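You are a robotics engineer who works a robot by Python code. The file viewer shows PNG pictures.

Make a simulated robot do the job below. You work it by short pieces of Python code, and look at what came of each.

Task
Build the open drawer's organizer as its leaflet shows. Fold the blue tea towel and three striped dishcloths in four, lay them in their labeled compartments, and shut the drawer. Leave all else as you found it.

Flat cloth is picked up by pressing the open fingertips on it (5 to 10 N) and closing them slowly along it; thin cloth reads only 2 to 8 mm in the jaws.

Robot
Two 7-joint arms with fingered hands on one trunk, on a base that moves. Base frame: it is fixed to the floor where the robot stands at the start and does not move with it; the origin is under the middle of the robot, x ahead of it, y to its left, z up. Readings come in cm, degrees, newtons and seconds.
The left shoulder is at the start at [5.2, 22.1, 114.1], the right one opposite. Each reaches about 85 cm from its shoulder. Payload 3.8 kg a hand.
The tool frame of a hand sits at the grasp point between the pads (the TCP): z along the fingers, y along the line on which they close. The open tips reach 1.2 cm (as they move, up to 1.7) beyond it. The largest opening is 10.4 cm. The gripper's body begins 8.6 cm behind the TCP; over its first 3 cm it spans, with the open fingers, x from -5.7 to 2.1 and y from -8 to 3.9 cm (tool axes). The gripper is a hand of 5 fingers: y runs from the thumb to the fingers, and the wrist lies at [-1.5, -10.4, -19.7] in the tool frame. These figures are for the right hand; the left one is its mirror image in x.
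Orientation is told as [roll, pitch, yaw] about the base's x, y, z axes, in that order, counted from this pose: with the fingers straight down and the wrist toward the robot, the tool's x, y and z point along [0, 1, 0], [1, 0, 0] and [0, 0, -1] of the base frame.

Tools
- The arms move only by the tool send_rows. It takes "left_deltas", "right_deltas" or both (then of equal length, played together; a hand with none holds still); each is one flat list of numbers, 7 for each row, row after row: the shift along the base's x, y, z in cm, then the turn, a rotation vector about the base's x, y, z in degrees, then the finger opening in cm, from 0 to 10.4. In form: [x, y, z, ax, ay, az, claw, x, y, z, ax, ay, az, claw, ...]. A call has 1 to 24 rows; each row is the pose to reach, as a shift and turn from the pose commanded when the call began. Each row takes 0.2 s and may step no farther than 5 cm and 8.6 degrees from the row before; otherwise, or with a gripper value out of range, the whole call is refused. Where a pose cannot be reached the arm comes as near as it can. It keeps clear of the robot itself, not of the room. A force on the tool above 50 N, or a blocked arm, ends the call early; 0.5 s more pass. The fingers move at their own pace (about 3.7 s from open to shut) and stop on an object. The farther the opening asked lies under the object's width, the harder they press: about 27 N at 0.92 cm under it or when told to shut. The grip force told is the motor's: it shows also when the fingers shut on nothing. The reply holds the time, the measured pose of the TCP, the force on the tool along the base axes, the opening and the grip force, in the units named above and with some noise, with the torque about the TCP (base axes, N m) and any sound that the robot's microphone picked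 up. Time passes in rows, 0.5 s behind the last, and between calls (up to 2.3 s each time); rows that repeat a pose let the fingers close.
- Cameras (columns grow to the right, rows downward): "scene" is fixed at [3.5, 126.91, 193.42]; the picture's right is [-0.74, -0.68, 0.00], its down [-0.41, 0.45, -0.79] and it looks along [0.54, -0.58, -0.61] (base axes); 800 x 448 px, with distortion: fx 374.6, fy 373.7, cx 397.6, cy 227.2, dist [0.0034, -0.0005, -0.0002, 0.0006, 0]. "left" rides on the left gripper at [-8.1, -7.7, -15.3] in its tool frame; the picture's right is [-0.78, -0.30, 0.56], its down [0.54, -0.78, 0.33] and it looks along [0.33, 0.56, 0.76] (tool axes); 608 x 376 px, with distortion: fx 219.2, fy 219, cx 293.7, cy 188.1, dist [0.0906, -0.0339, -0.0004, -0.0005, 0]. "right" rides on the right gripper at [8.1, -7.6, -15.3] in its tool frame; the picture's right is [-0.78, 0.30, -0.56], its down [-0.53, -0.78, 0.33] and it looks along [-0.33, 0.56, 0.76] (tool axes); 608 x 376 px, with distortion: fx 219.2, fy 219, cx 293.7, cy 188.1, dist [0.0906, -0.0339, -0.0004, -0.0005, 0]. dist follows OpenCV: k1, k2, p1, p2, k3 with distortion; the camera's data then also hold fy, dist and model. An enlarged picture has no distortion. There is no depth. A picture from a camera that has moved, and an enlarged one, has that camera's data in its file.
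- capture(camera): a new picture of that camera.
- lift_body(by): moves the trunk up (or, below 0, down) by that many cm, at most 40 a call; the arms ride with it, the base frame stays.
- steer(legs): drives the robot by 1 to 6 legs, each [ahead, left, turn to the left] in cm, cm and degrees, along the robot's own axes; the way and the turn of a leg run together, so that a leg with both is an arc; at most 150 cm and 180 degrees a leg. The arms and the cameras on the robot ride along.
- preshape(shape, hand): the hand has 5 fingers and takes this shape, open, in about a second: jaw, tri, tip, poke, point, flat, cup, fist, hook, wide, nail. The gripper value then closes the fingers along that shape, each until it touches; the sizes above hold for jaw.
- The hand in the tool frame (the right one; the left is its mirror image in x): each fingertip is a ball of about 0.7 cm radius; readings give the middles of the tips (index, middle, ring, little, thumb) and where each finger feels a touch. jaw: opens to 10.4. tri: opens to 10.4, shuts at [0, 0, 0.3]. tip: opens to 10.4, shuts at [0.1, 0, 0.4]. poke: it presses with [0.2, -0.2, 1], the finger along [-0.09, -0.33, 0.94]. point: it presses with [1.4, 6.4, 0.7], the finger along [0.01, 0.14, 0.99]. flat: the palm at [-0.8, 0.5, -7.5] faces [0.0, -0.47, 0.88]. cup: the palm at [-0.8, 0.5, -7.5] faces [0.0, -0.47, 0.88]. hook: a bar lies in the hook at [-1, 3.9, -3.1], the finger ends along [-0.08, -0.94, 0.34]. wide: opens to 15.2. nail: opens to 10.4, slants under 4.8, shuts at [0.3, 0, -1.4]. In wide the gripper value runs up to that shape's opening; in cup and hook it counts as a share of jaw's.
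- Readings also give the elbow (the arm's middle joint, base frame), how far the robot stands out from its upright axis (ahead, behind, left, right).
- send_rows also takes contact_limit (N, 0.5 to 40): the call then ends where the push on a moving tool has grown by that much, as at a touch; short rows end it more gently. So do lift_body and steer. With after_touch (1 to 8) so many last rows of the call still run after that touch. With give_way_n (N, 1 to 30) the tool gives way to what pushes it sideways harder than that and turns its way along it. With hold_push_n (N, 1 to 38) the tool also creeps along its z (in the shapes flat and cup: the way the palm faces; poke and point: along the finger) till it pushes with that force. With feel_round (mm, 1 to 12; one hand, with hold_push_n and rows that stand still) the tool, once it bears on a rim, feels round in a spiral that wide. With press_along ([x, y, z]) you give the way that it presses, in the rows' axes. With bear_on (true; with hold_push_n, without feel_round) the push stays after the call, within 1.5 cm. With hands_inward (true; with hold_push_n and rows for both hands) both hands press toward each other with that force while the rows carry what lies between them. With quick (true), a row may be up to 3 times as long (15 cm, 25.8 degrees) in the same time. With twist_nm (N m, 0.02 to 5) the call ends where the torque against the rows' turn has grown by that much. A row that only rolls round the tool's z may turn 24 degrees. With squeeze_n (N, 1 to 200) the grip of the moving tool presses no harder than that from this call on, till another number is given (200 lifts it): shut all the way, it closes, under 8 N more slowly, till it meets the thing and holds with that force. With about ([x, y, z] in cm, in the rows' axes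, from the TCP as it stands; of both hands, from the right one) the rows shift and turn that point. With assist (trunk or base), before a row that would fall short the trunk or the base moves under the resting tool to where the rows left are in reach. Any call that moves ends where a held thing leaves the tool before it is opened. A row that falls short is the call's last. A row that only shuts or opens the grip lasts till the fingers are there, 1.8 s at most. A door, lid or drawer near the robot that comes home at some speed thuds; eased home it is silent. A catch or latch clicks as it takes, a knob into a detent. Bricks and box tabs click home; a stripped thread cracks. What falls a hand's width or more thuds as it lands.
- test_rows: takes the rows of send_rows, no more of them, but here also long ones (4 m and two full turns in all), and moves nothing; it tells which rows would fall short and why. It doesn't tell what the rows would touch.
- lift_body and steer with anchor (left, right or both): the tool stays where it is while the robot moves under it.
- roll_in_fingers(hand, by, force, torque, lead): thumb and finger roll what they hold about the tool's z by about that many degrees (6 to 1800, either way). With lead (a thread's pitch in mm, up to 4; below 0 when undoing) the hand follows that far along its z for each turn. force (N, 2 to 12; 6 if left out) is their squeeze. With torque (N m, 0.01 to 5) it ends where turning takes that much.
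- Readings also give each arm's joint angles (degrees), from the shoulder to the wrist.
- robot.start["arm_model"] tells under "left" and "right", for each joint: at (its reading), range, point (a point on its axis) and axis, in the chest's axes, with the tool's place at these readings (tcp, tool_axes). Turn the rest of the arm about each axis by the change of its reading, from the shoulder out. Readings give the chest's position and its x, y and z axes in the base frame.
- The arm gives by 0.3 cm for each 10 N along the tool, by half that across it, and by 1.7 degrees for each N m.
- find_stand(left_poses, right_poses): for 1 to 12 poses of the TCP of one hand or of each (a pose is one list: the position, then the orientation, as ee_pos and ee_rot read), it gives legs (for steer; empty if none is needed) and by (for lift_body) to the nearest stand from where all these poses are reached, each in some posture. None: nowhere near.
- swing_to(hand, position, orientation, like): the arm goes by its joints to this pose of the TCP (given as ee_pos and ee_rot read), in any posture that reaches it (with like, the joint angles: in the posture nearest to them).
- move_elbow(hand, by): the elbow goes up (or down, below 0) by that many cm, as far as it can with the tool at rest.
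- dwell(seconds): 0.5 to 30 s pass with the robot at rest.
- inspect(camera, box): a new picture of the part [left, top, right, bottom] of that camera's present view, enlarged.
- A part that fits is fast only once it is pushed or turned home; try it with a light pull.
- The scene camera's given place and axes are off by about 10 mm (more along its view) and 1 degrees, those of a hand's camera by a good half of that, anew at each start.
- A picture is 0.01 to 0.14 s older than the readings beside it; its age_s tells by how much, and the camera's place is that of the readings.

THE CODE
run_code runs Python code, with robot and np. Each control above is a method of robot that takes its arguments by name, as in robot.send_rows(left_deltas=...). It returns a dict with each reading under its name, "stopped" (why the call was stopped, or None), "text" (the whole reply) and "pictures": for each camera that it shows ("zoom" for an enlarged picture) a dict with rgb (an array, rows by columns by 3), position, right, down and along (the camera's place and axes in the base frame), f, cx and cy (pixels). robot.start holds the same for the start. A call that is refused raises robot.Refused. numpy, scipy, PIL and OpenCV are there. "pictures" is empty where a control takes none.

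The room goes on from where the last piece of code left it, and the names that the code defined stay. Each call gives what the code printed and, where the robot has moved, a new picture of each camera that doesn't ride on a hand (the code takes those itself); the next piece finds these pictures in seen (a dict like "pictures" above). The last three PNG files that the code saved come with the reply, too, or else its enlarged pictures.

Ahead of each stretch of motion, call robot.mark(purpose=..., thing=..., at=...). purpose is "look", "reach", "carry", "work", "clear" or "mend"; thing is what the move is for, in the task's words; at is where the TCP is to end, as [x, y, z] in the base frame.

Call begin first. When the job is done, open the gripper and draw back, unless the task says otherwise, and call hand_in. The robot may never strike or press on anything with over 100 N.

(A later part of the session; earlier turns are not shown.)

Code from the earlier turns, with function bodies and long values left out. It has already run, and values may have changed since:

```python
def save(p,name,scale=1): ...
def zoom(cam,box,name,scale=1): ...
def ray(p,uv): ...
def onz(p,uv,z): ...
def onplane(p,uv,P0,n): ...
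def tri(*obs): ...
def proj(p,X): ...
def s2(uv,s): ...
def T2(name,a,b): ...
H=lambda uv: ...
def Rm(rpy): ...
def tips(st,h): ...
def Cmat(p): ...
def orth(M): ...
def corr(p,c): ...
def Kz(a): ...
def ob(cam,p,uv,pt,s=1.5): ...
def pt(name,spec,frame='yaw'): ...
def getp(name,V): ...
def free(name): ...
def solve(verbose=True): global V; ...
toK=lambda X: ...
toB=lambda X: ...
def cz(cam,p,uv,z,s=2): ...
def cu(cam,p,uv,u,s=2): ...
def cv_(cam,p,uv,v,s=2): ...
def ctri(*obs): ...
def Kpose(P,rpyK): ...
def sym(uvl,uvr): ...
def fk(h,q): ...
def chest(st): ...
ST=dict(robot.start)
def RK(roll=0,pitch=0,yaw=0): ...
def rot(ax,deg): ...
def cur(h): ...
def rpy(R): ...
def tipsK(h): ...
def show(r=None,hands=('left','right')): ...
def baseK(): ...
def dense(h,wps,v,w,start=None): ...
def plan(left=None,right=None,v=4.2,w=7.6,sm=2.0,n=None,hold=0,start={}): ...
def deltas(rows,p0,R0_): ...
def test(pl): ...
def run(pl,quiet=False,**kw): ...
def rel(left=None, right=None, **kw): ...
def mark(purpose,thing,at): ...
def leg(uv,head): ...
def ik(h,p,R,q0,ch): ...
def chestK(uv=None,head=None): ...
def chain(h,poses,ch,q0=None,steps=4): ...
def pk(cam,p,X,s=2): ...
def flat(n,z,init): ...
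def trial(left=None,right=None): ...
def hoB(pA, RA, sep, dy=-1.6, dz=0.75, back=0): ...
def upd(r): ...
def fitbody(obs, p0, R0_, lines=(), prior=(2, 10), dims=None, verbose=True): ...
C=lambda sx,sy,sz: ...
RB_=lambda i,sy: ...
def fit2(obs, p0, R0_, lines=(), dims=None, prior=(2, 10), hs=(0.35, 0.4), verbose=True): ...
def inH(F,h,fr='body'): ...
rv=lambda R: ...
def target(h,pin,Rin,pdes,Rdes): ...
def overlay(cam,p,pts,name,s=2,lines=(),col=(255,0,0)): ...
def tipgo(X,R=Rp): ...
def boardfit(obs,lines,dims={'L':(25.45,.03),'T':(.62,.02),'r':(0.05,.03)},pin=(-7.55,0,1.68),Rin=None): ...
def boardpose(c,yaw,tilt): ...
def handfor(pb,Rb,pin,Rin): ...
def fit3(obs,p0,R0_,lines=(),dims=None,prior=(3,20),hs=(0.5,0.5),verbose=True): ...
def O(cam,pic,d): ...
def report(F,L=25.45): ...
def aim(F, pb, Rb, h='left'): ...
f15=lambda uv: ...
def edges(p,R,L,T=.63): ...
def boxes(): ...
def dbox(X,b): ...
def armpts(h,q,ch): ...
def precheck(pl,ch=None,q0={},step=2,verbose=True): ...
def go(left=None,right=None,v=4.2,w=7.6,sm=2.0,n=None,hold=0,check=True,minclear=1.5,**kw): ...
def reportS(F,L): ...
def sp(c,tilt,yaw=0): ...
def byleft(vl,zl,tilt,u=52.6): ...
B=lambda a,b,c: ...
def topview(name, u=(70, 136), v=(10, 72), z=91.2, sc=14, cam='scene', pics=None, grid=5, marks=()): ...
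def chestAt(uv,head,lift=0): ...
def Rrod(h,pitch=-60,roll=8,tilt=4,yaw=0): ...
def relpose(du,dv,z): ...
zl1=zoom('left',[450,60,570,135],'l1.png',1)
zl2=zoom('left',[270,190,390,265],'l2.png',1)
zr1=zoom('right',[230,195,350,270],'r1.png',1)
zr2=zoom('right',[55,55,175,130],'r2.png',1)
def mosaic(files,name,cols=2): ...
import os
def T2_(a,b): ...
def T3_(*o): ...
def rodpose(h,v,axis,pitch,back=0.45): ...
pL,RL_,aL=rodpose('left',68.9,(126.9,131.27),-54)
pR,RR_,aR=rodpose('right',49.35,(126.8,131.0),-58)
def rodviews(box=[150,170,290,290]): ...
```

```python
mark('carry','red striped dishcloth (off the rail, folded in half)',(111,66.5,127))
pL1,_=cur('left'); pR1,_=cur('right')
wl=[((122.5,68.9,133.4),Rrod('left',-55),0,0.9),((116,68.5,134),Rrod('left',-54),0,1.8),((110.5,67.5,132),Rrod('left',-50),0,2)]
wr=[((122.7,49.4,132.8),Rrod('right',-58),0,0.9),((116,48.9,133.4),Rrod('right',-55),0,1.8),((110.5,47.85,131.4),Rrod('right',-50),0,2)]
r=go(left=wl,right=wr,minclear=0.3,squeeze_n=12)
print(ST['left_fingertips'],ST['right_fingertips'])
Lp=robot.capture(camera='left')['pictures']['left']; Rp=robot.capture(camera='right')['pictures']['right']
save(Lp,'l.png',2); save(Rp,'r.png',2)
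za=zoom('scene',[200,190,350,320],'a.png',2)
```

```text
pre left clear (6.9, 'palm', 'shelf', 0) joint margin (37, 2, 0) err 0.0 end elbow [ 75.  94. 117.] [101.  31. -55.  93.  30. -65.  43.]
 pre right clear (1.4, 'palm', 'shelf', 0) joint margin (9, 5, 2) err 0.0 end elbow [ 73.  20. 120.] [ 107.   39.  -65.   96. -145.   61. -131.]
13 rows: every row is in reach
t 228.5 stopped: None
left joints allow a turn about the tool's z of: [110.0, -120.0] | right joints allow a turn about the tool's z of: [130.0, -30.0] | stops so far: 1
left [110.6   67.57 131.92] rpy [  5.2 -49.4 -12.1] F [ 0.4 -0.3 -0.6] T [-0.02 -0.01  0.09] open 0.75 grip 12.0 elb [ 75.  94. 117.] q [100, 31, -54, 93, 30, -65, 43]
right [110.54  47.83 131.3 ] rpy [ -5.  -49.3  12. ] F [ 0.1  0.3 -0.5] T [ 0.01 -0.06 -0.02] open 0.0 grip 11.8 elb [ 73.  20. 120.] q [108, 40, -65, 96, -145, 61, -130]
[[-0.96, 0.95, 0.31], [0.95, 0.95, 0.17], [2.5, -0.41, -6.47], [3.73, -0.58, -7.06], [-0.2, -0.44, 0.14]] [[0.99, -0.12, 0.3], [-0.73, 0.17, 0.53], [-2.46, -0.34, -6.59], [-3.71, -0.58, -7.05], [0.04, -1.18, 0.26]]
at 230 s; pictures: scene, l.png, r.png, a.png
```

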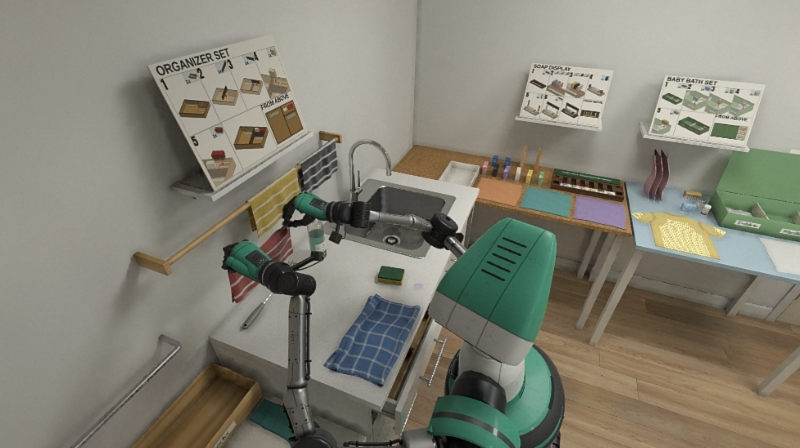

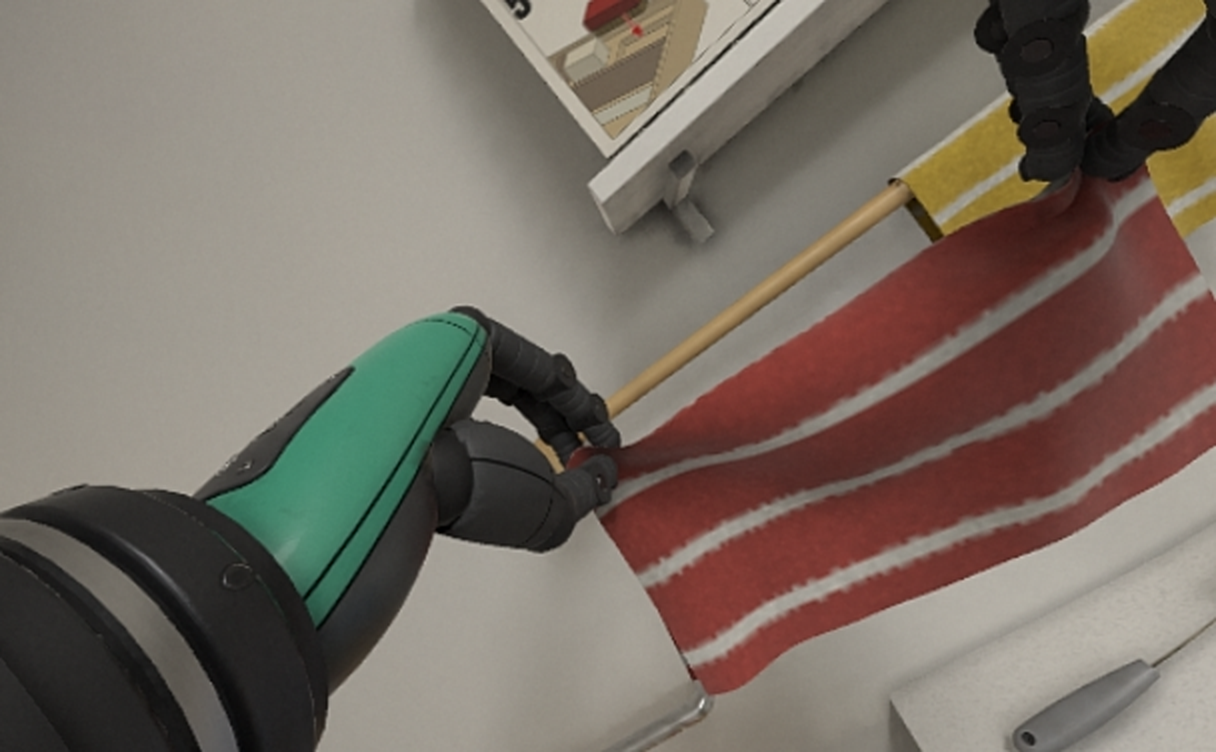

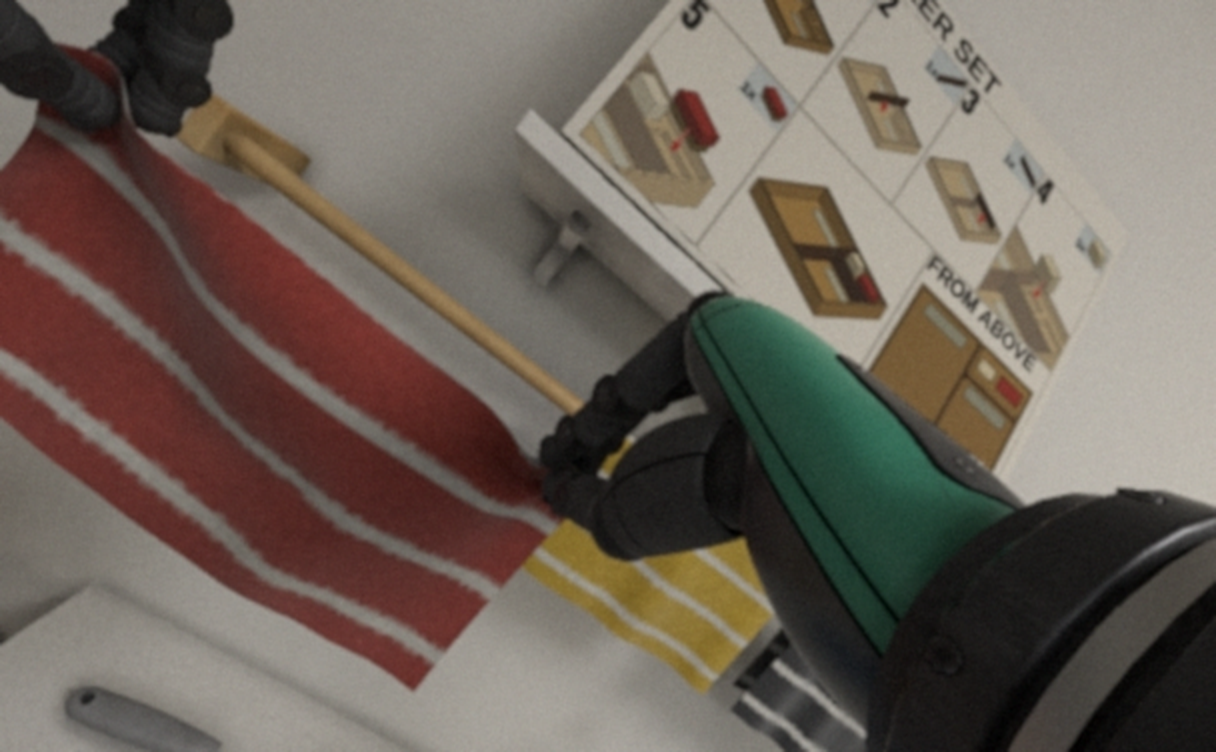

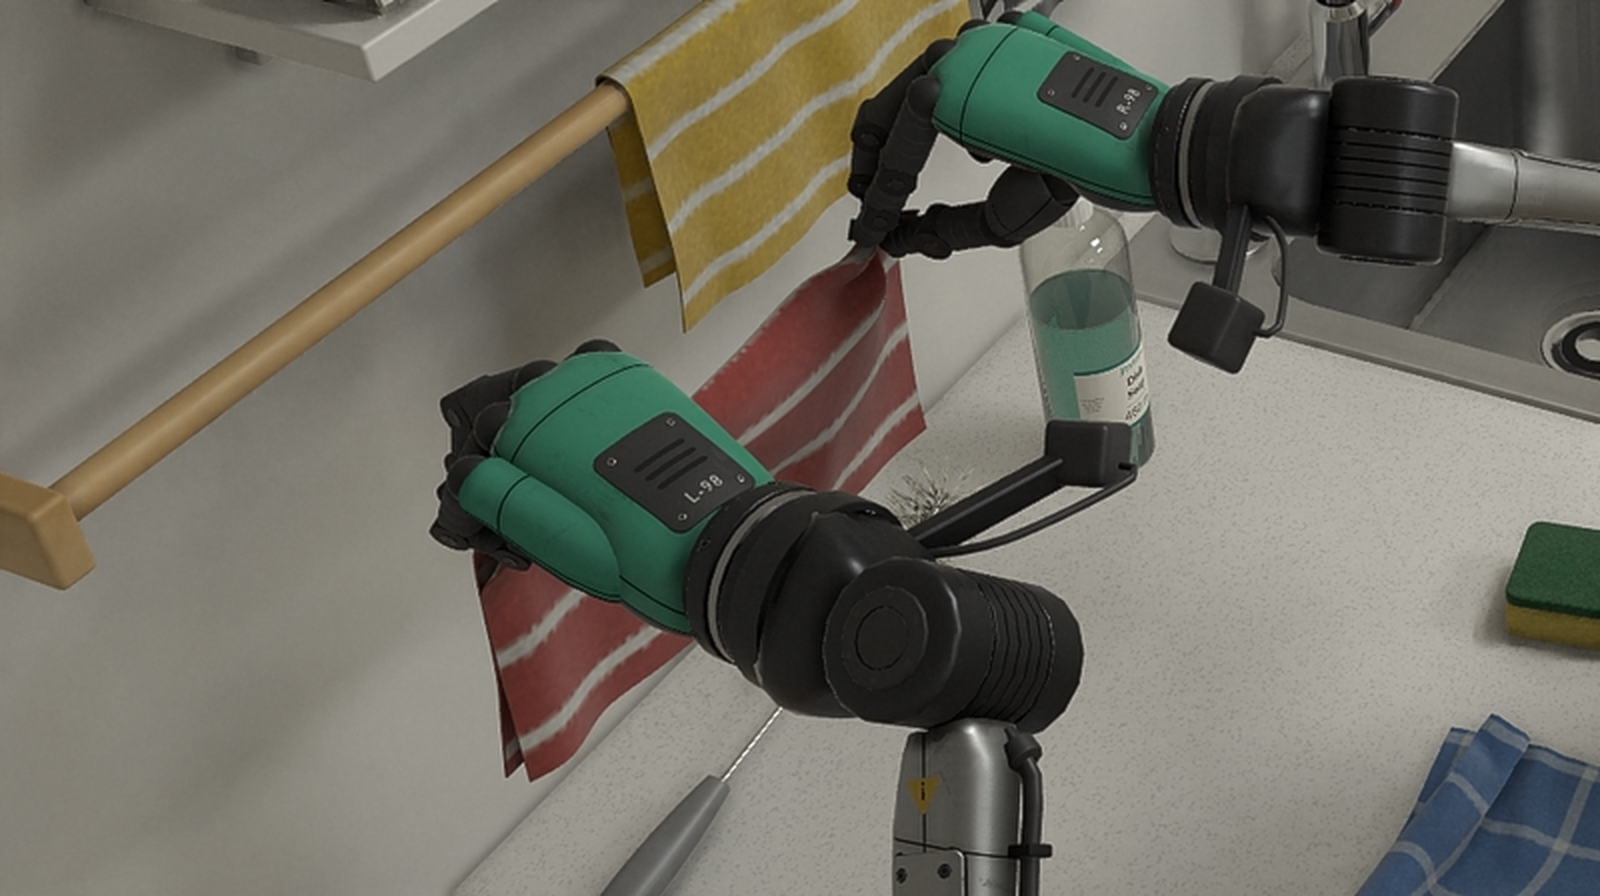

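```python
def laypath(vl,vr,uf,dz=0.65,first=((114.5,117,-42),)):
    P_=list(first)+[(uf+17.5,106.5,-35),(uf+14,103,-33),(uf+0.8,93.7,-25)]
    sp=[3.2]*len(first)+[3,2,1.8]
    return ([((u,vl,z),Rrod('left',p_),0,s_) for (u,z,p_),s_ in zip(P_,sp)],[((u,vr,z-dz),Rrod('right',p_),0,s_) for (u,z,p_),s_ in zip(P_,sp)])
wl,wr=laypath(63.5,43.8,97.0)
mark('carry','red striped dishcloth (lay it on the counter, folded in half)',(97.8,63.5,93.7))
r=go(left=wl,right=wr,sm=2.5)
Lp=robot.capture(camera='left')['pictures']['left']; Rp=robot.capture(camera='right')['pictures']['right']
save(Lp,'l.png',2); save(Rp,'r.png',2)
za=zoom('scene',[250,250,400,380],'a.png',2)
```

```text
pre left clear (5.9, 'palm', 'counter', 22) joint margin (21, 4, 22) err 0.0 end elbow [ 69.  98. 102.] [ 65.  42. -69. 123.  12. -74.  68.]
 pre right clear (5.2, 'palm', 'counter', 22) joint margin (1, 5, 22) err 0.0 end elbow [ 64.  11. 108.] [  72.   64.  -78.  129. -163.   58. -106.]
23 rows: every row is in reach
t 235.3 stopped: None
left joints allow a turn about the tool's z of: [230.0, -80.0] | right joints allow a turn about the tool's z of: [0.0, -40.0] | stops so far: 1
left [97.7  63.51 93.77] rpy [ -0.2 -24.9  -8.6] F [ 0.4 -0.1  0. ] T [-0.    0.04  0.02] open 0.57 grip 12.0 elb [ 69.  98. 103.] q [65, 42, -70, 123, 12, -74, 69]
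right [97.83 43.78 93.05] rpy [  0.1 -25.1   8.9] F [0.4 0.  1.1] T [ 0.03 -0.04  0.  ] open 0.0 grip 12.0 elb [ 63.  11. 108.] q [71, 64, -76, 129, -164, 59, -107]
at 235 s; pictures: scene, l.png, r.png, a.png
```

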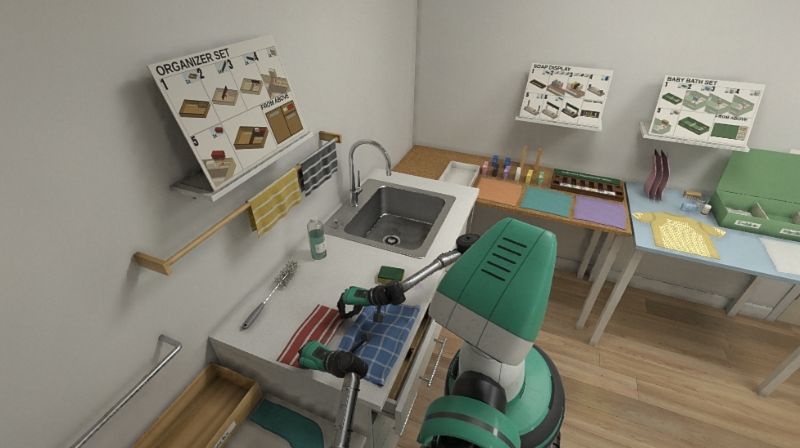

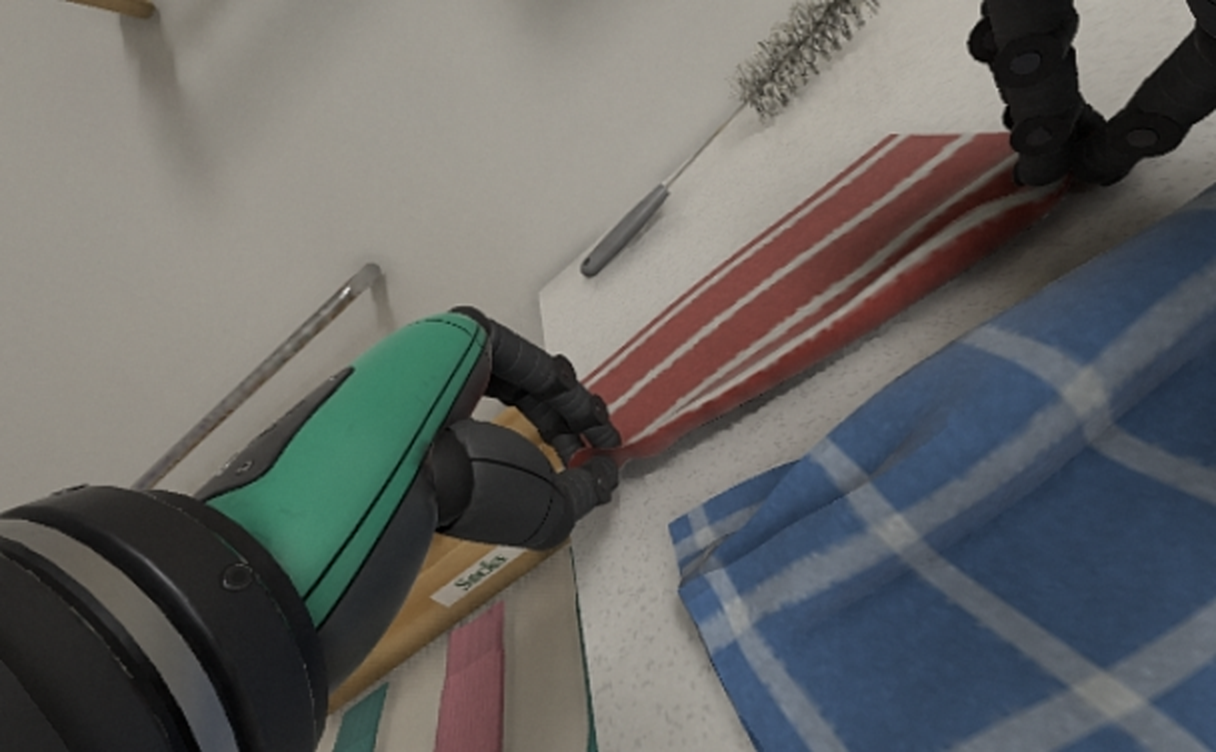

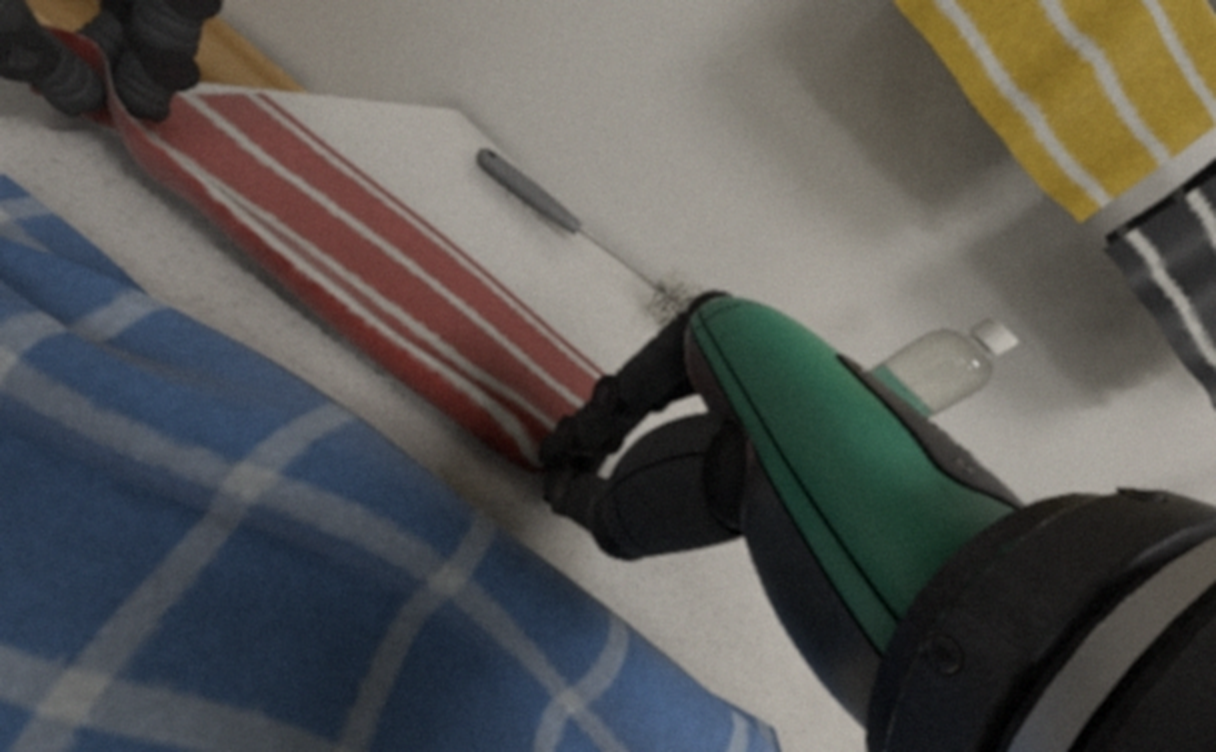

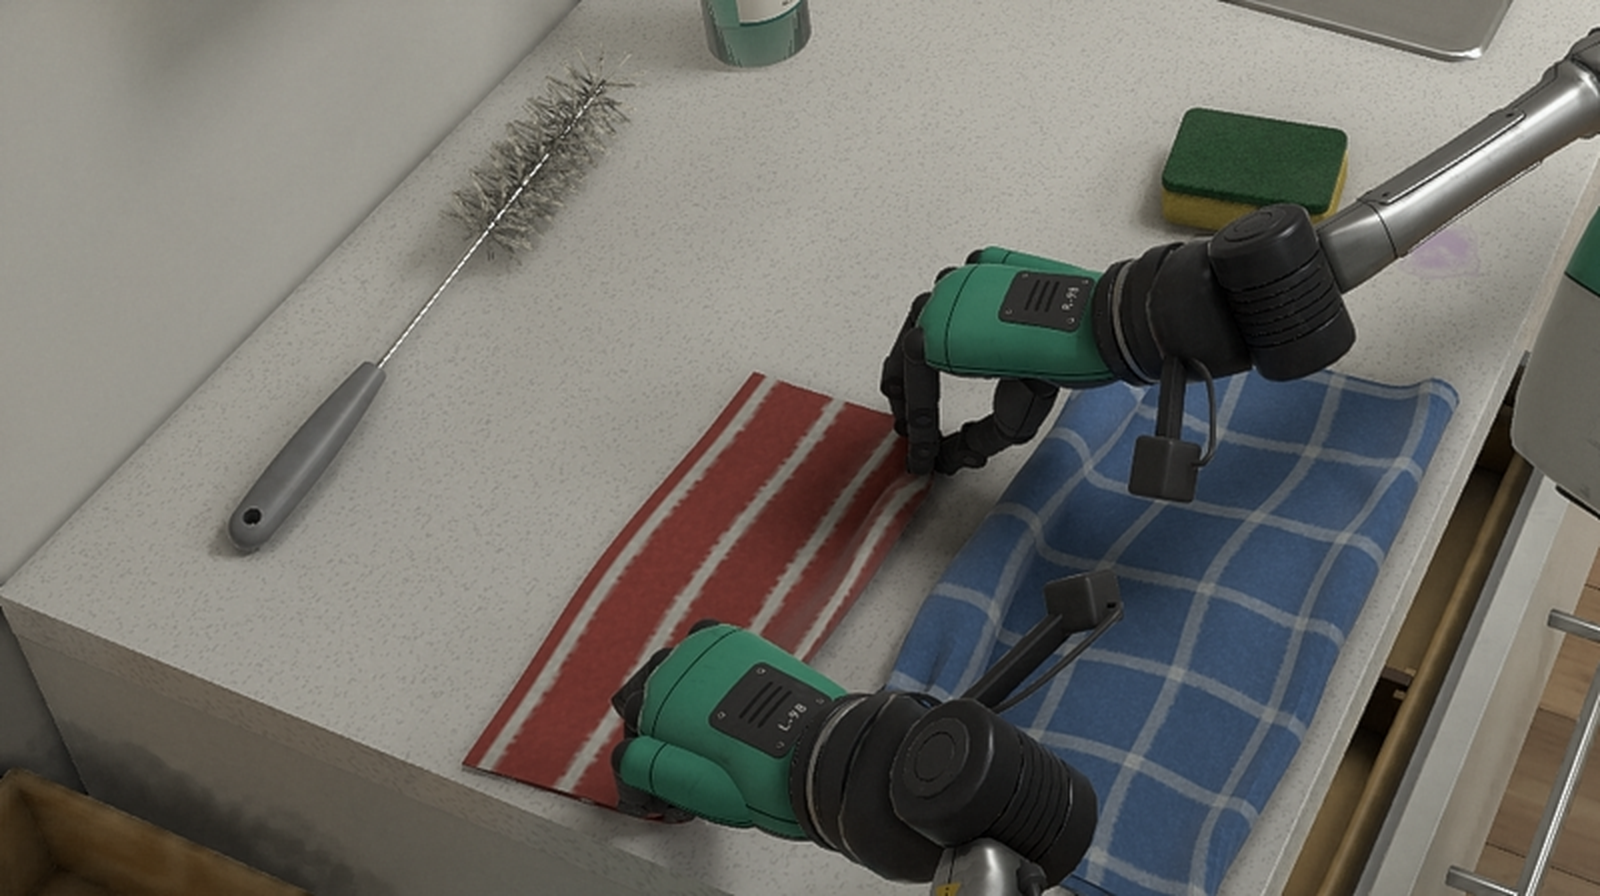

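```python
mark('clear','red striped dishcloth',(97,63.5,99))
r=rel(left=[[0,0,0,1.4],[0,0,0,2.2],[0,0,0,3.0]],right=[[0,0,0,1.4],[0,0,0,2.2],[0,0,0,3.0]])
mark('reach','yellow striped dishcloth on the rail',(126.6,42.5,131.6))
wl=[((97,63.5,97.5),Rrod('left',-25),3.4,1.8),((101,65.5,110),Rrod('left',-35),3.6),((114,69.4,132.5),Rrod('left',-57),3.8)]
wr=[((97,43.8,96.9),Rrod('right',-25),3.4,1.8),((101,45.8,109.4),Rrod('right',-35),3.6),((114,49.7,132),Rrod('right',-57),3.8)]
r=go(left=wl,right=wr)
if not r['stopped']:
    r=upd(robot.steer(legs=[leg((44.0,31.8),0.8)])); show(r); print(baseK())
Lp=robot.capture(camera='left')['pictures']['left']; Rp=robot.capture(camera='right')['pictures']['right']
save(Lp,'l.png',2); save(Rp,'r.png',2)
_=topview('t.png',u=(68,120),v=(10,70),sc=15)
```

```text
t 237.3 stopped: None
right_touch: [-, -, -, -, [0.44, -2.46, 1.24]] | left joints allow a turn about the tool's z of: [230.0, -80.0] | right joints allow a turn about the tool's z of: [0.0, -40.0] | stops so far: 1
left [97.71 63.51 93.74] rpy [ -0.2 -24.9  -8.7] F [ 0.3 -0.  -0.2] T [-0.01  0.03  0.03] open 2.94 grip 0.0 elb [ 69.  98. 103.] q [65, 42, -70, 123, 12, -74, 69]
right [97.82 43.78 93.24] rpy [  0.1 -25.1   8.9] F [1.7 0.8 3.6] T [-0.    0.02 -0.04] open 3.15 grip 0.1 elb [ 63.  11. 108.] q [71, 64, -76, 129, -163, 59, -107]
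 pre left clear (6.4, 'palm', 'counter', 0) joint margin (19, 4, 2) err 0.0 end elbow [ 75.  94. 116.] [ 98.  32. -54.  89.  23. -54.  43.]
 pre right clear (5.9, 'palm', 'counter', 0) joint margin (2, 5, 0) err 0.0 end elbow [ 75.  22. 118.] [ 104.   34.  -65.   90. -157.   54. -128.]
14 rows: every row is in reach
t 240.7 stopped: None
left joints allow a turn about the tool's z of: [100.0, -120.0] | right joints allow a turn about the tool's z of: [120.0, -30.0] | stops so far: 1
left [114.06  69.3  132.49] rpy [  8.1 -55.6 -14.8] F [ 0.2 -0.3 -0.2] T [-0.01  0.02  0.11] open 3.81 grip 0.1 elb [ 75.  94. 116.] q [97, 32, -54, 89, 24, -54, 42]
right [113.94  49.7  131.77] rpy [ -7.8 -55.8  14.4] F [-0.3 -0.1 -0.6] T [ 0.02 -0.09  0.  ] open 3.51 grip 0.1 elb [ 75.  22. 118.] q [103, 34, -64, 90, -157, 55, -128]
t 242.8 stopped: None
stops so far: 1
left [114.02  42.81 132.47] rpy [  7.8 -55.7 -14.8] F [ 0.   0.3 -0.5] T [-0.04 -0.06  0.04] open 3.81 grip 0.1 elb [ 75.  67. 116.] q [97, 32, -54, 89, 24, -54, 42]
right [113.92  23.13 131.83] rpy [ -7.9 -55.8  14.3] F [ 0.2  0.1 -0.4] T [ 0.   -0.04 -0.01] open 3.51 grip 0.1 elb [ 75.  -4. 118.] q [103, 34, -64, 90, -157, 55, -128]
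(array([43.47, 32.2 ]), 0.10000000000000142)
at 243 s; pictures: scene, l.png, r.png, t.png
```

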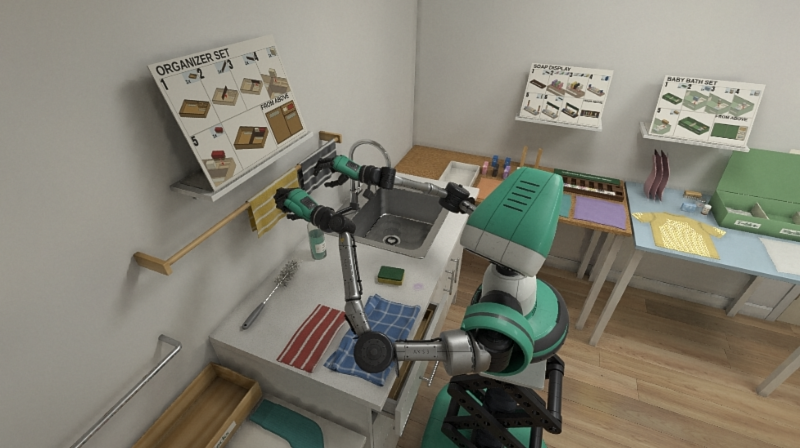

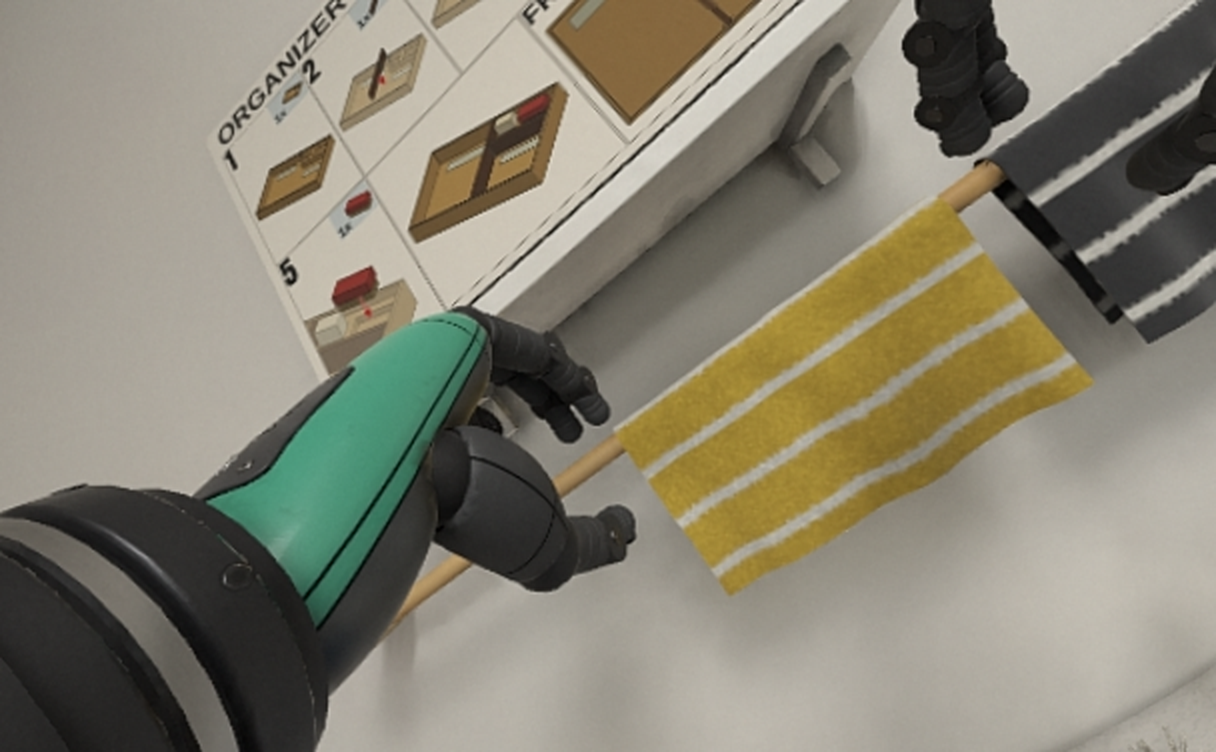

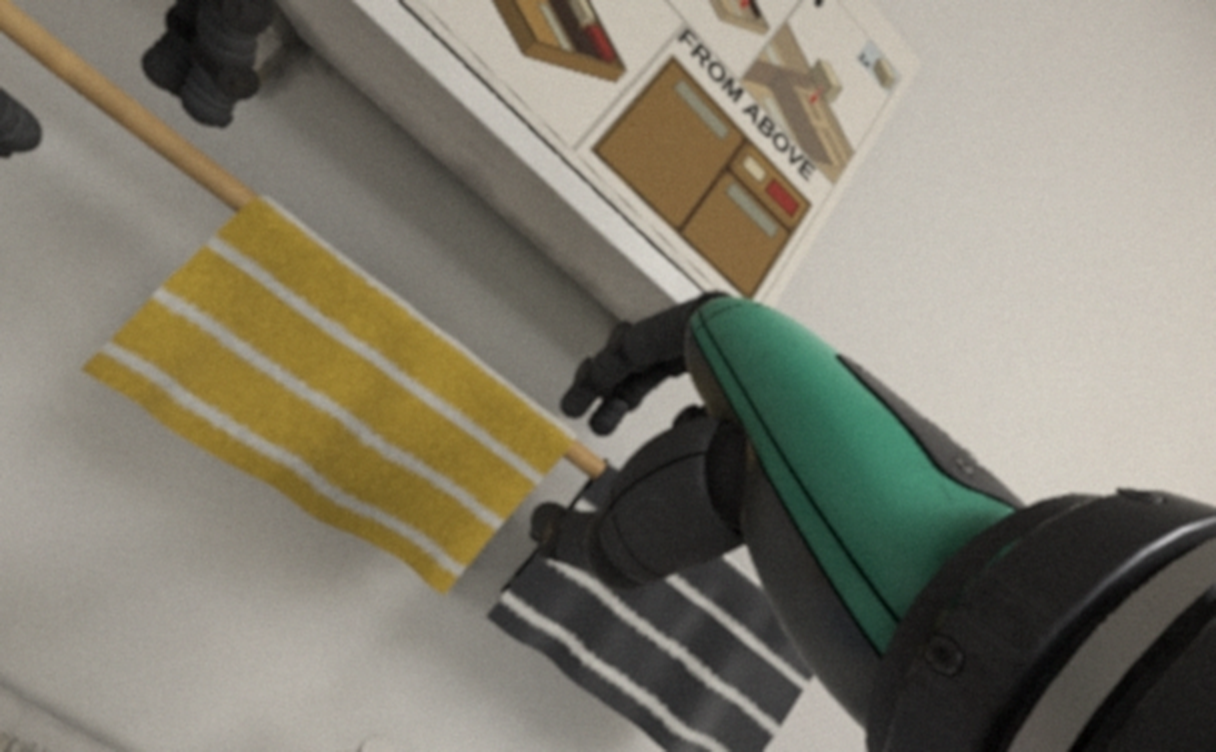

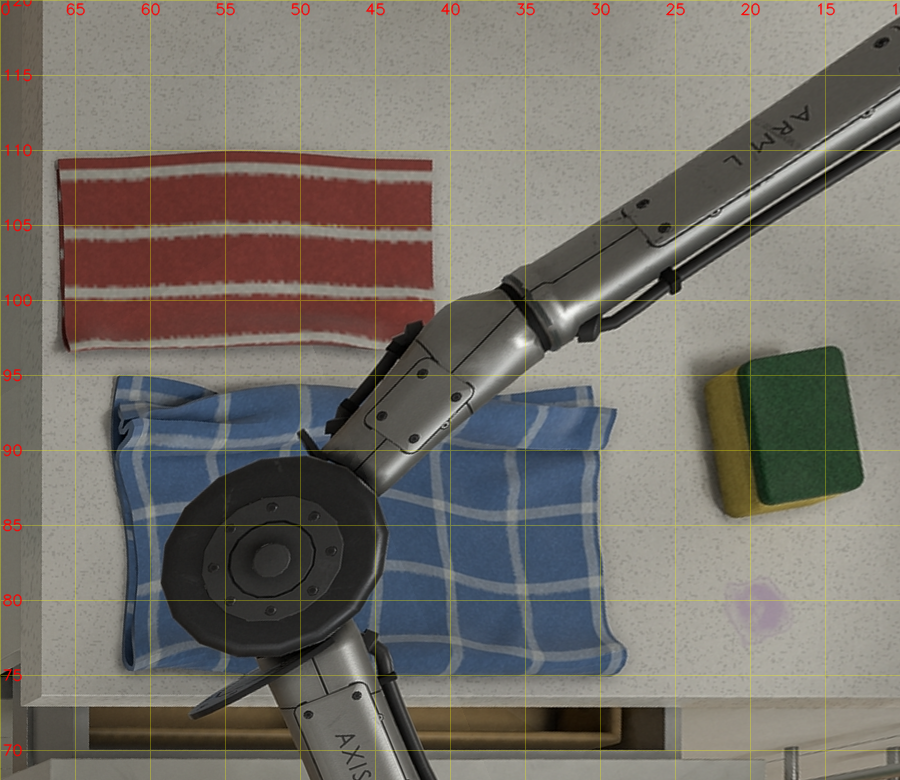

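```python
def rodzooms():
    global zl1,zl2,zr1,zr2
    zl1=zoom('left',[450,60,570,135],'l1.png',1); zl2=zoom('left',[270,190,390,265],'l2.png',1)
    zr1=zoom('right',[230,195,350,270],'r1.png',1); zr2=zoom('right',[55,65,175,140],'r2.png',1)
    mosaic(['l1.png','l2.png','r1.png','r2.png'],'m.png')
    for f in ['l1.png','l2.png','r1.png','r2.png']: os.remove(f)
rodzooms()
zs=zoom('scene',[235,135,365,240],'a.png',2)
overlay('scene',zs,np.vstack([tipsK('left')[[0,1,4]],tipsK('right')[[0,1,4]]]),'a.png',2)
```

```text
at 243 s; pictures: m.png, a.png
```

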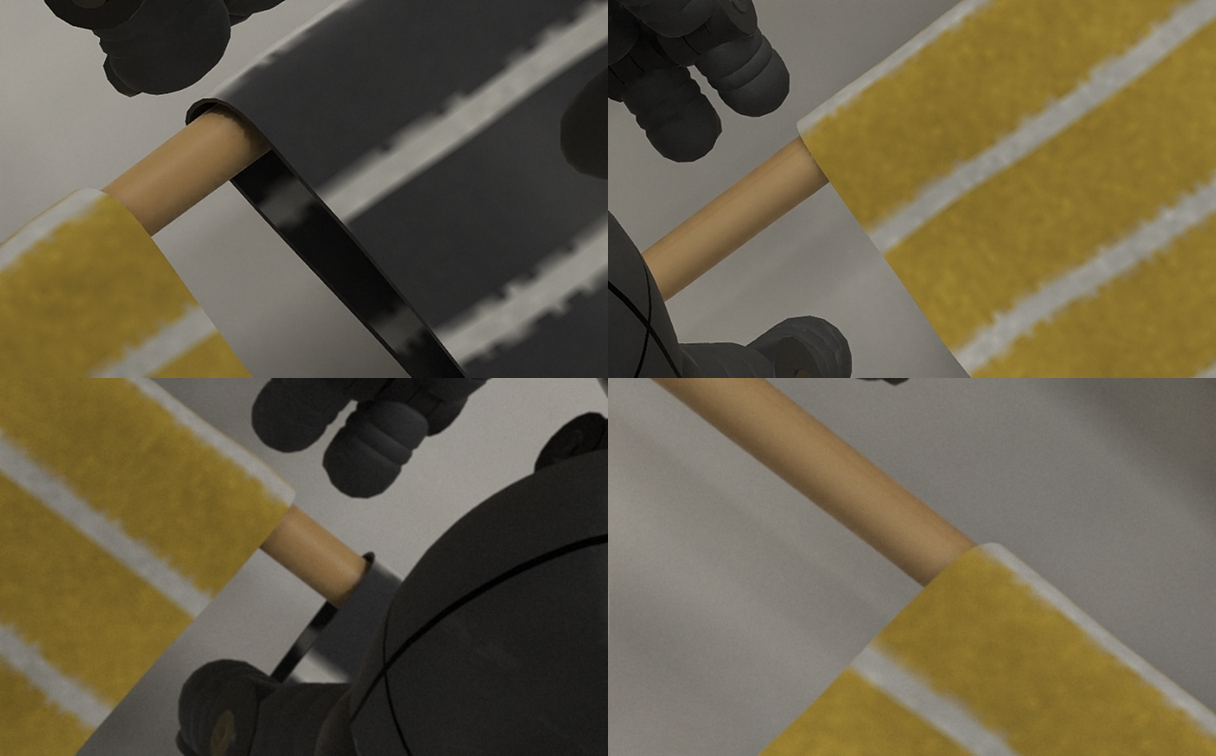

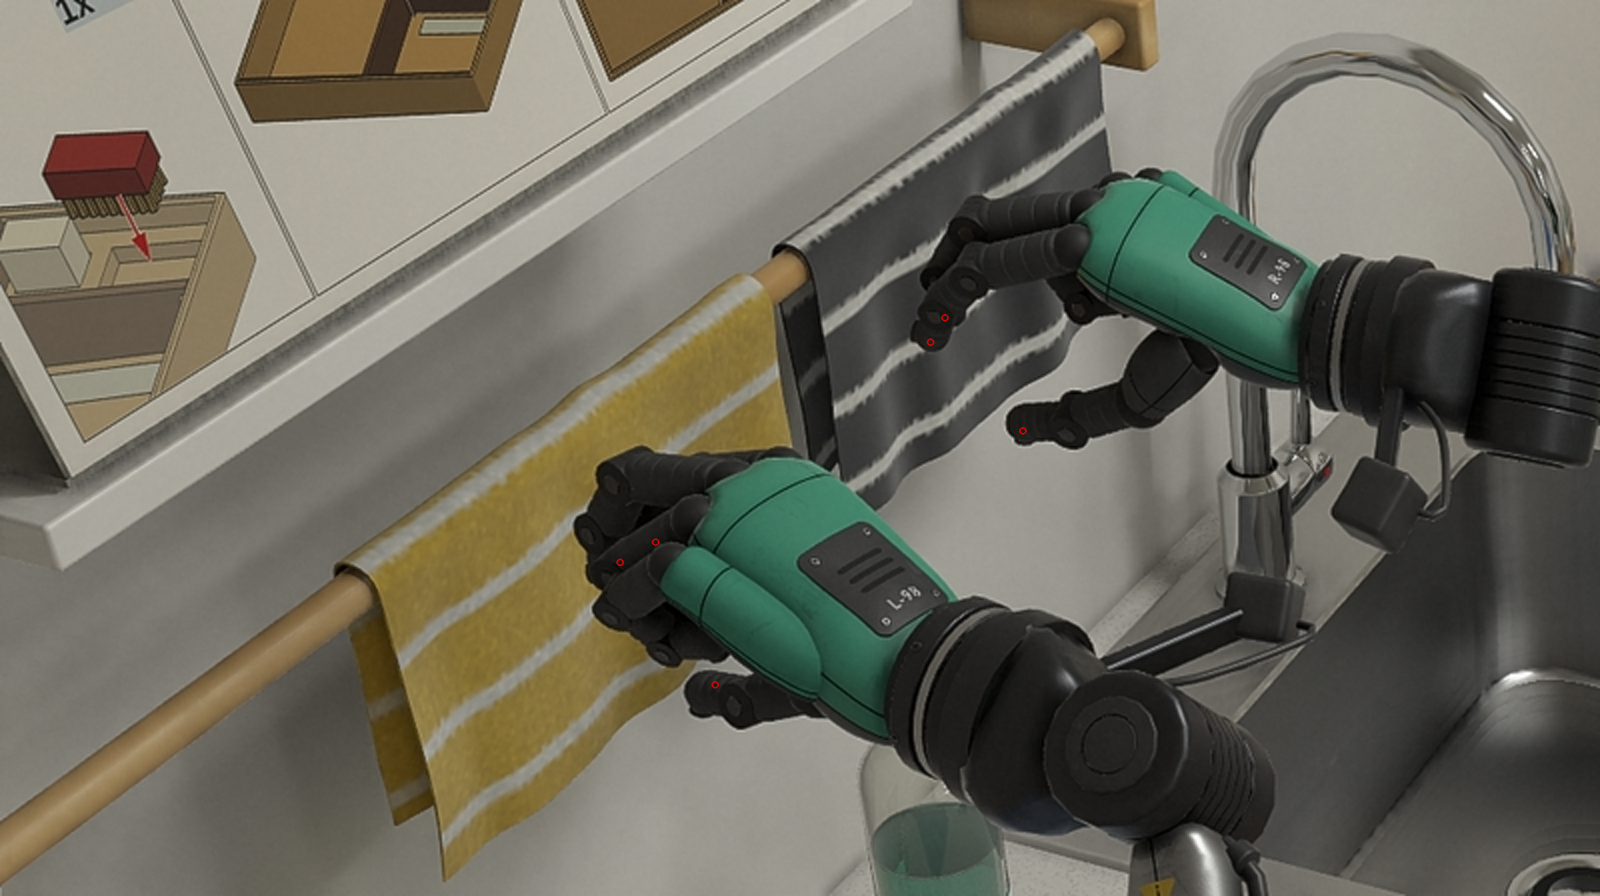

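```python
for uu in (126.9,127.3):
    print(uu,'rod centre L',cu('left',zl1,(185,174),uu,1).round(2),cu('left',zl2,(160,195),uu,1).round(2),'R',cu('right',zr1,(315,178),uu,1).round(2),cu('right',zr2,(300,153),uu,1).round(2))
print('edges at u=125.95: left edge by L',cu('left',zl2,(207,158),125.95,1).round(2),'by R',cu('right',zr2,(342,186),125.95,1).round(2),'| right edge by L',cu('left',zl1,(130,212),125.95,1).round(2),'by R',cu('right',zr1,(277,148),125.95,1).round(2))
print('stripe L end: left',T3_(('scene',zs,(401,663),2),('left',zl2,(277,241),1)),'right',T3_(('scene',zs,(401,663),2),('right',zr2,(252,281),1)))
print('stripe R end: left',T3_(('scene',zs,(778,372),2),('left',zl1,(206,316),1)),'right',T3_(('scene',zs,(778,372),2),('right',zr1,(204,229),1)))
print('grey stripe L end',T3_(('scene',zs,(824,330),2),('left',zl1,(335,207),1)), 'grey R end at rod',cu('scene',zs,(1098,50),125.95).round(2),cu('scene',zs,(1103,121),125.95).round(2))
```

```text
126.9 rod centre L [126.9   17.88 131.12] [126.9   45.89 131.25] R [126.9  18.5 131. ] [126.9   45.48 131.04]
127.3 rod centre L [127.3   17.64 131.08] [127.3   46.   131.21] R [127.3   18.37 130.96] [127.3  45.7 131. ]
edges at u=125.95: left edge by L [125.95  43.89 131.4 ] by R [125.95  43.9  131.11] | right edge by L [125.95  19.8  131.28] by R [125.95  20.2  131.1 ]
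stripe L end: left (array([126.2 ,  43.92, 128.18]), [0.2, 0.2]) right (array([126.08,  44.08, 128.12]), [0.05, 0.05])
stripe R end: left (array([126.08,  20.17, 128.11]), [0.3, 0.3]) right (array([126.05,  20.42, 128.06]), [0.1, 0.1])
grey stripe L end (array([125.87,  16.95, 128.49]), [0.27, 0.27]) grey R end at rod [125.95  -6.63 131.49] [125.95  -6.46 127.94]
at 243 s; pictures: none, as the robot has not moved
```

```python
zb=zoom('left',[370,5,450,105],'a.png',2)
print([cv_('left',Lp,uv,19.5).round(1) for uv in [(850,62),(838,47),(785,140),(830,182)]])
print([cu('left',Lp,uv,135).round(1) for uv in [(785,140),(822,187),(840,172)]])
for h in('left','right'):
    R_=Rrod(h,-58); s_=1 if h=='right' else -1
    print(h,[ (np.array([126.9,22.3,131])+R_@np.array([x*s_,y,z])).round(1).tolist() for x,y,z in [(-1,5.3,-3),(-1,5,-8),(-5.7,3.9,-8.6),(2.1,3.9,-8.6),(2.1,3.9,-11.6)]])
```

```text
[array([124.9,  19.5, 141.2]), array([124.9,  19.5, 142.3]), array([136.4,  19.5, 142.4]), array([135.2,  19.5, 137.3])]
[array([135. ,  20.1, 142.2]), array([135. ,  20.2, 137.4]), array([135. ,  18.6, 137.4])]
left [[127.3, 22.8, 137.1], [122.9, 23.1, 139.6], [122.5, 28.0, 139.4], [121.4, 20.3, 138.7], [118.9, 20.5, 140.3]]
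right [[127.3, 21.8, 137.1], [122.9, 21.5, 139.6], [122.5, 16.6, 139.4], [121.4, 24.3, 138.7], [118.9, 24.1, 140.3]]
at 243 s; pictures: a.png
```

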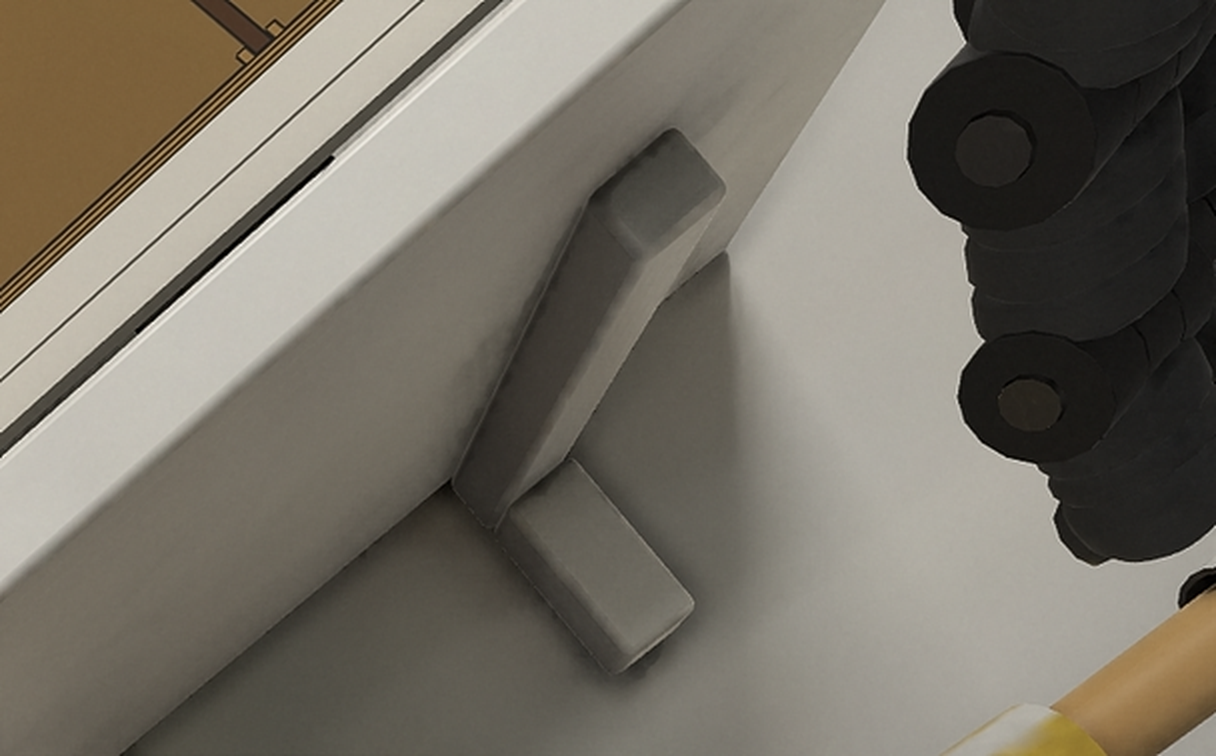

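```python
pL,RL_,aL=rodpose('left',41.8,(127.2,131.2),-57); pR,RR_,aR=rodpose('right',22.35,(127.3,130.75),-57)
print(pL,pR)
mark('reach','yellow striped dishcloth on the rail',pL)
r=go(left=[(pL-3.5*aL,RL_,3.8),(pL,RL_,3.8,1.3)],right=[(pR-3.5*aR,RR_,3.5),(pR,RR_,3.5,1.3)],v=3,minclear=0.3)
if not r['stopped']:
    mark('work','yellow striped dishcloth (pinch its middle line and draw it off the rail)',pL-8*aL)
    r=rel(left=[[0,0,0,o] for o in (3.1,2.5,1.9,0)],right=[[0,0,0,o] for o in (3.1,2.5,1.9,0)],squeeze_n=8)
    print(ST['left_fingertips'],ST['right_fingertips']); print(tipsK('left')[[0,1,4]].round(2),tipsK('right')[[0,1,4]].round(2))
_=rodviews([220,130,360,250])
```

```text
[126.85  41.8  131.49] [126.95  22.35 131.04]
 pre left clear (1.0, 'palm', 'shelf', 4) joint margin (34, 2, 8) err 0.0 end elbow [ 78.  57. 120.] [105.  11. -58.  42.  27. -30.  31.]
 pre right clear (1.4, 'palm', 'shelf', 4) joint margin (7, 5, 0) err 0.0 end elbow [ 78.   5. 120.] [ 107.   14.  -67.   45. -151.   30. -141.]
9 rows: every row is in reach
t 245.1 stopped: None
left joints allow a turn about the tool's z of: [10.0, -40.0] | right joints allow a turn about the tool's z of: [50.0, -10.0] | stops so far: 1
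left [126.84  41.5  131.56] rpy [  8.3 -55.9 -14.8] F [-0.4 -0.1 -0.4] T [-0.03 -0.02  0.1 ] open 3.81 grip 0.1 elb [ 78.  57. 120.] q [105, 10, -56, 42, 27, -31, 30]
right [126.92  22.1  130.96] rpy [ -7.6 -56.   14.2] F [ 0.   0.  -0.3] T [ 0.01 -0.04 -0.01] open 3.63 grip 0.0 elb [ 78.   5. 121.] q [108, 15, -67, 45, -150, 30, -141]
t 248.8 stopped: None
left_touch: [-, -, -, -, [0.05, -0.88, 0.32]] | right_touch: [-, -, -, -, [-0.09, -1.3, 0.5]] | left joints allow a turn about the tool's z of: [10.0, -40.0] | right joints allow a turn about the tool's z of: [50.0, -10.0] | stops so far: 1
left [126.71  41.52 131.63] rpy [  8.2 -56.  -14.7] F [-0.9  0.1  0.4] T [-0.05  0.01  0.13] open 1.5 grip 7.0 elb [ 78.  57. 120.] q [105, 10, -56, 42, 27, -31, 30]
right [126.75  22.11 131.29] rpy [ -7.5 -56.2  14.1] F [-0.4 -0.6  3.2] T [ 0.05 -0.07 -0.03] open 0.75 grip 5.5 elb [ 77.   5. 121.] q [108, 14, -67, 45, -150, 30, -141]
[[-0.93, 1.66, 0.42], [0.82, 1.37, 0.42], [2.54, -0.37, -6.56], [3.71, -0.45, -7.04], [-0.18, -1.62, 0.23]] [[1.02, 0.96, 0.48], [-0.81, 0.9, 0.46], [-2.5, -0.69, -6.0], [-3.61, -0.84, -6.54], [0.02, -1.94, 0.43]]
[[127.83  40.34 132.7 ]
 [127.91  42.11 132.6 ]
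 [126.    41.56 130.15]] [[127.53  23.29 131.75]
 [127.73  21.47 131.84]
 [126.06  21.9  129.44]]
at 251 s; pictures: scene, m.png, a.png
```

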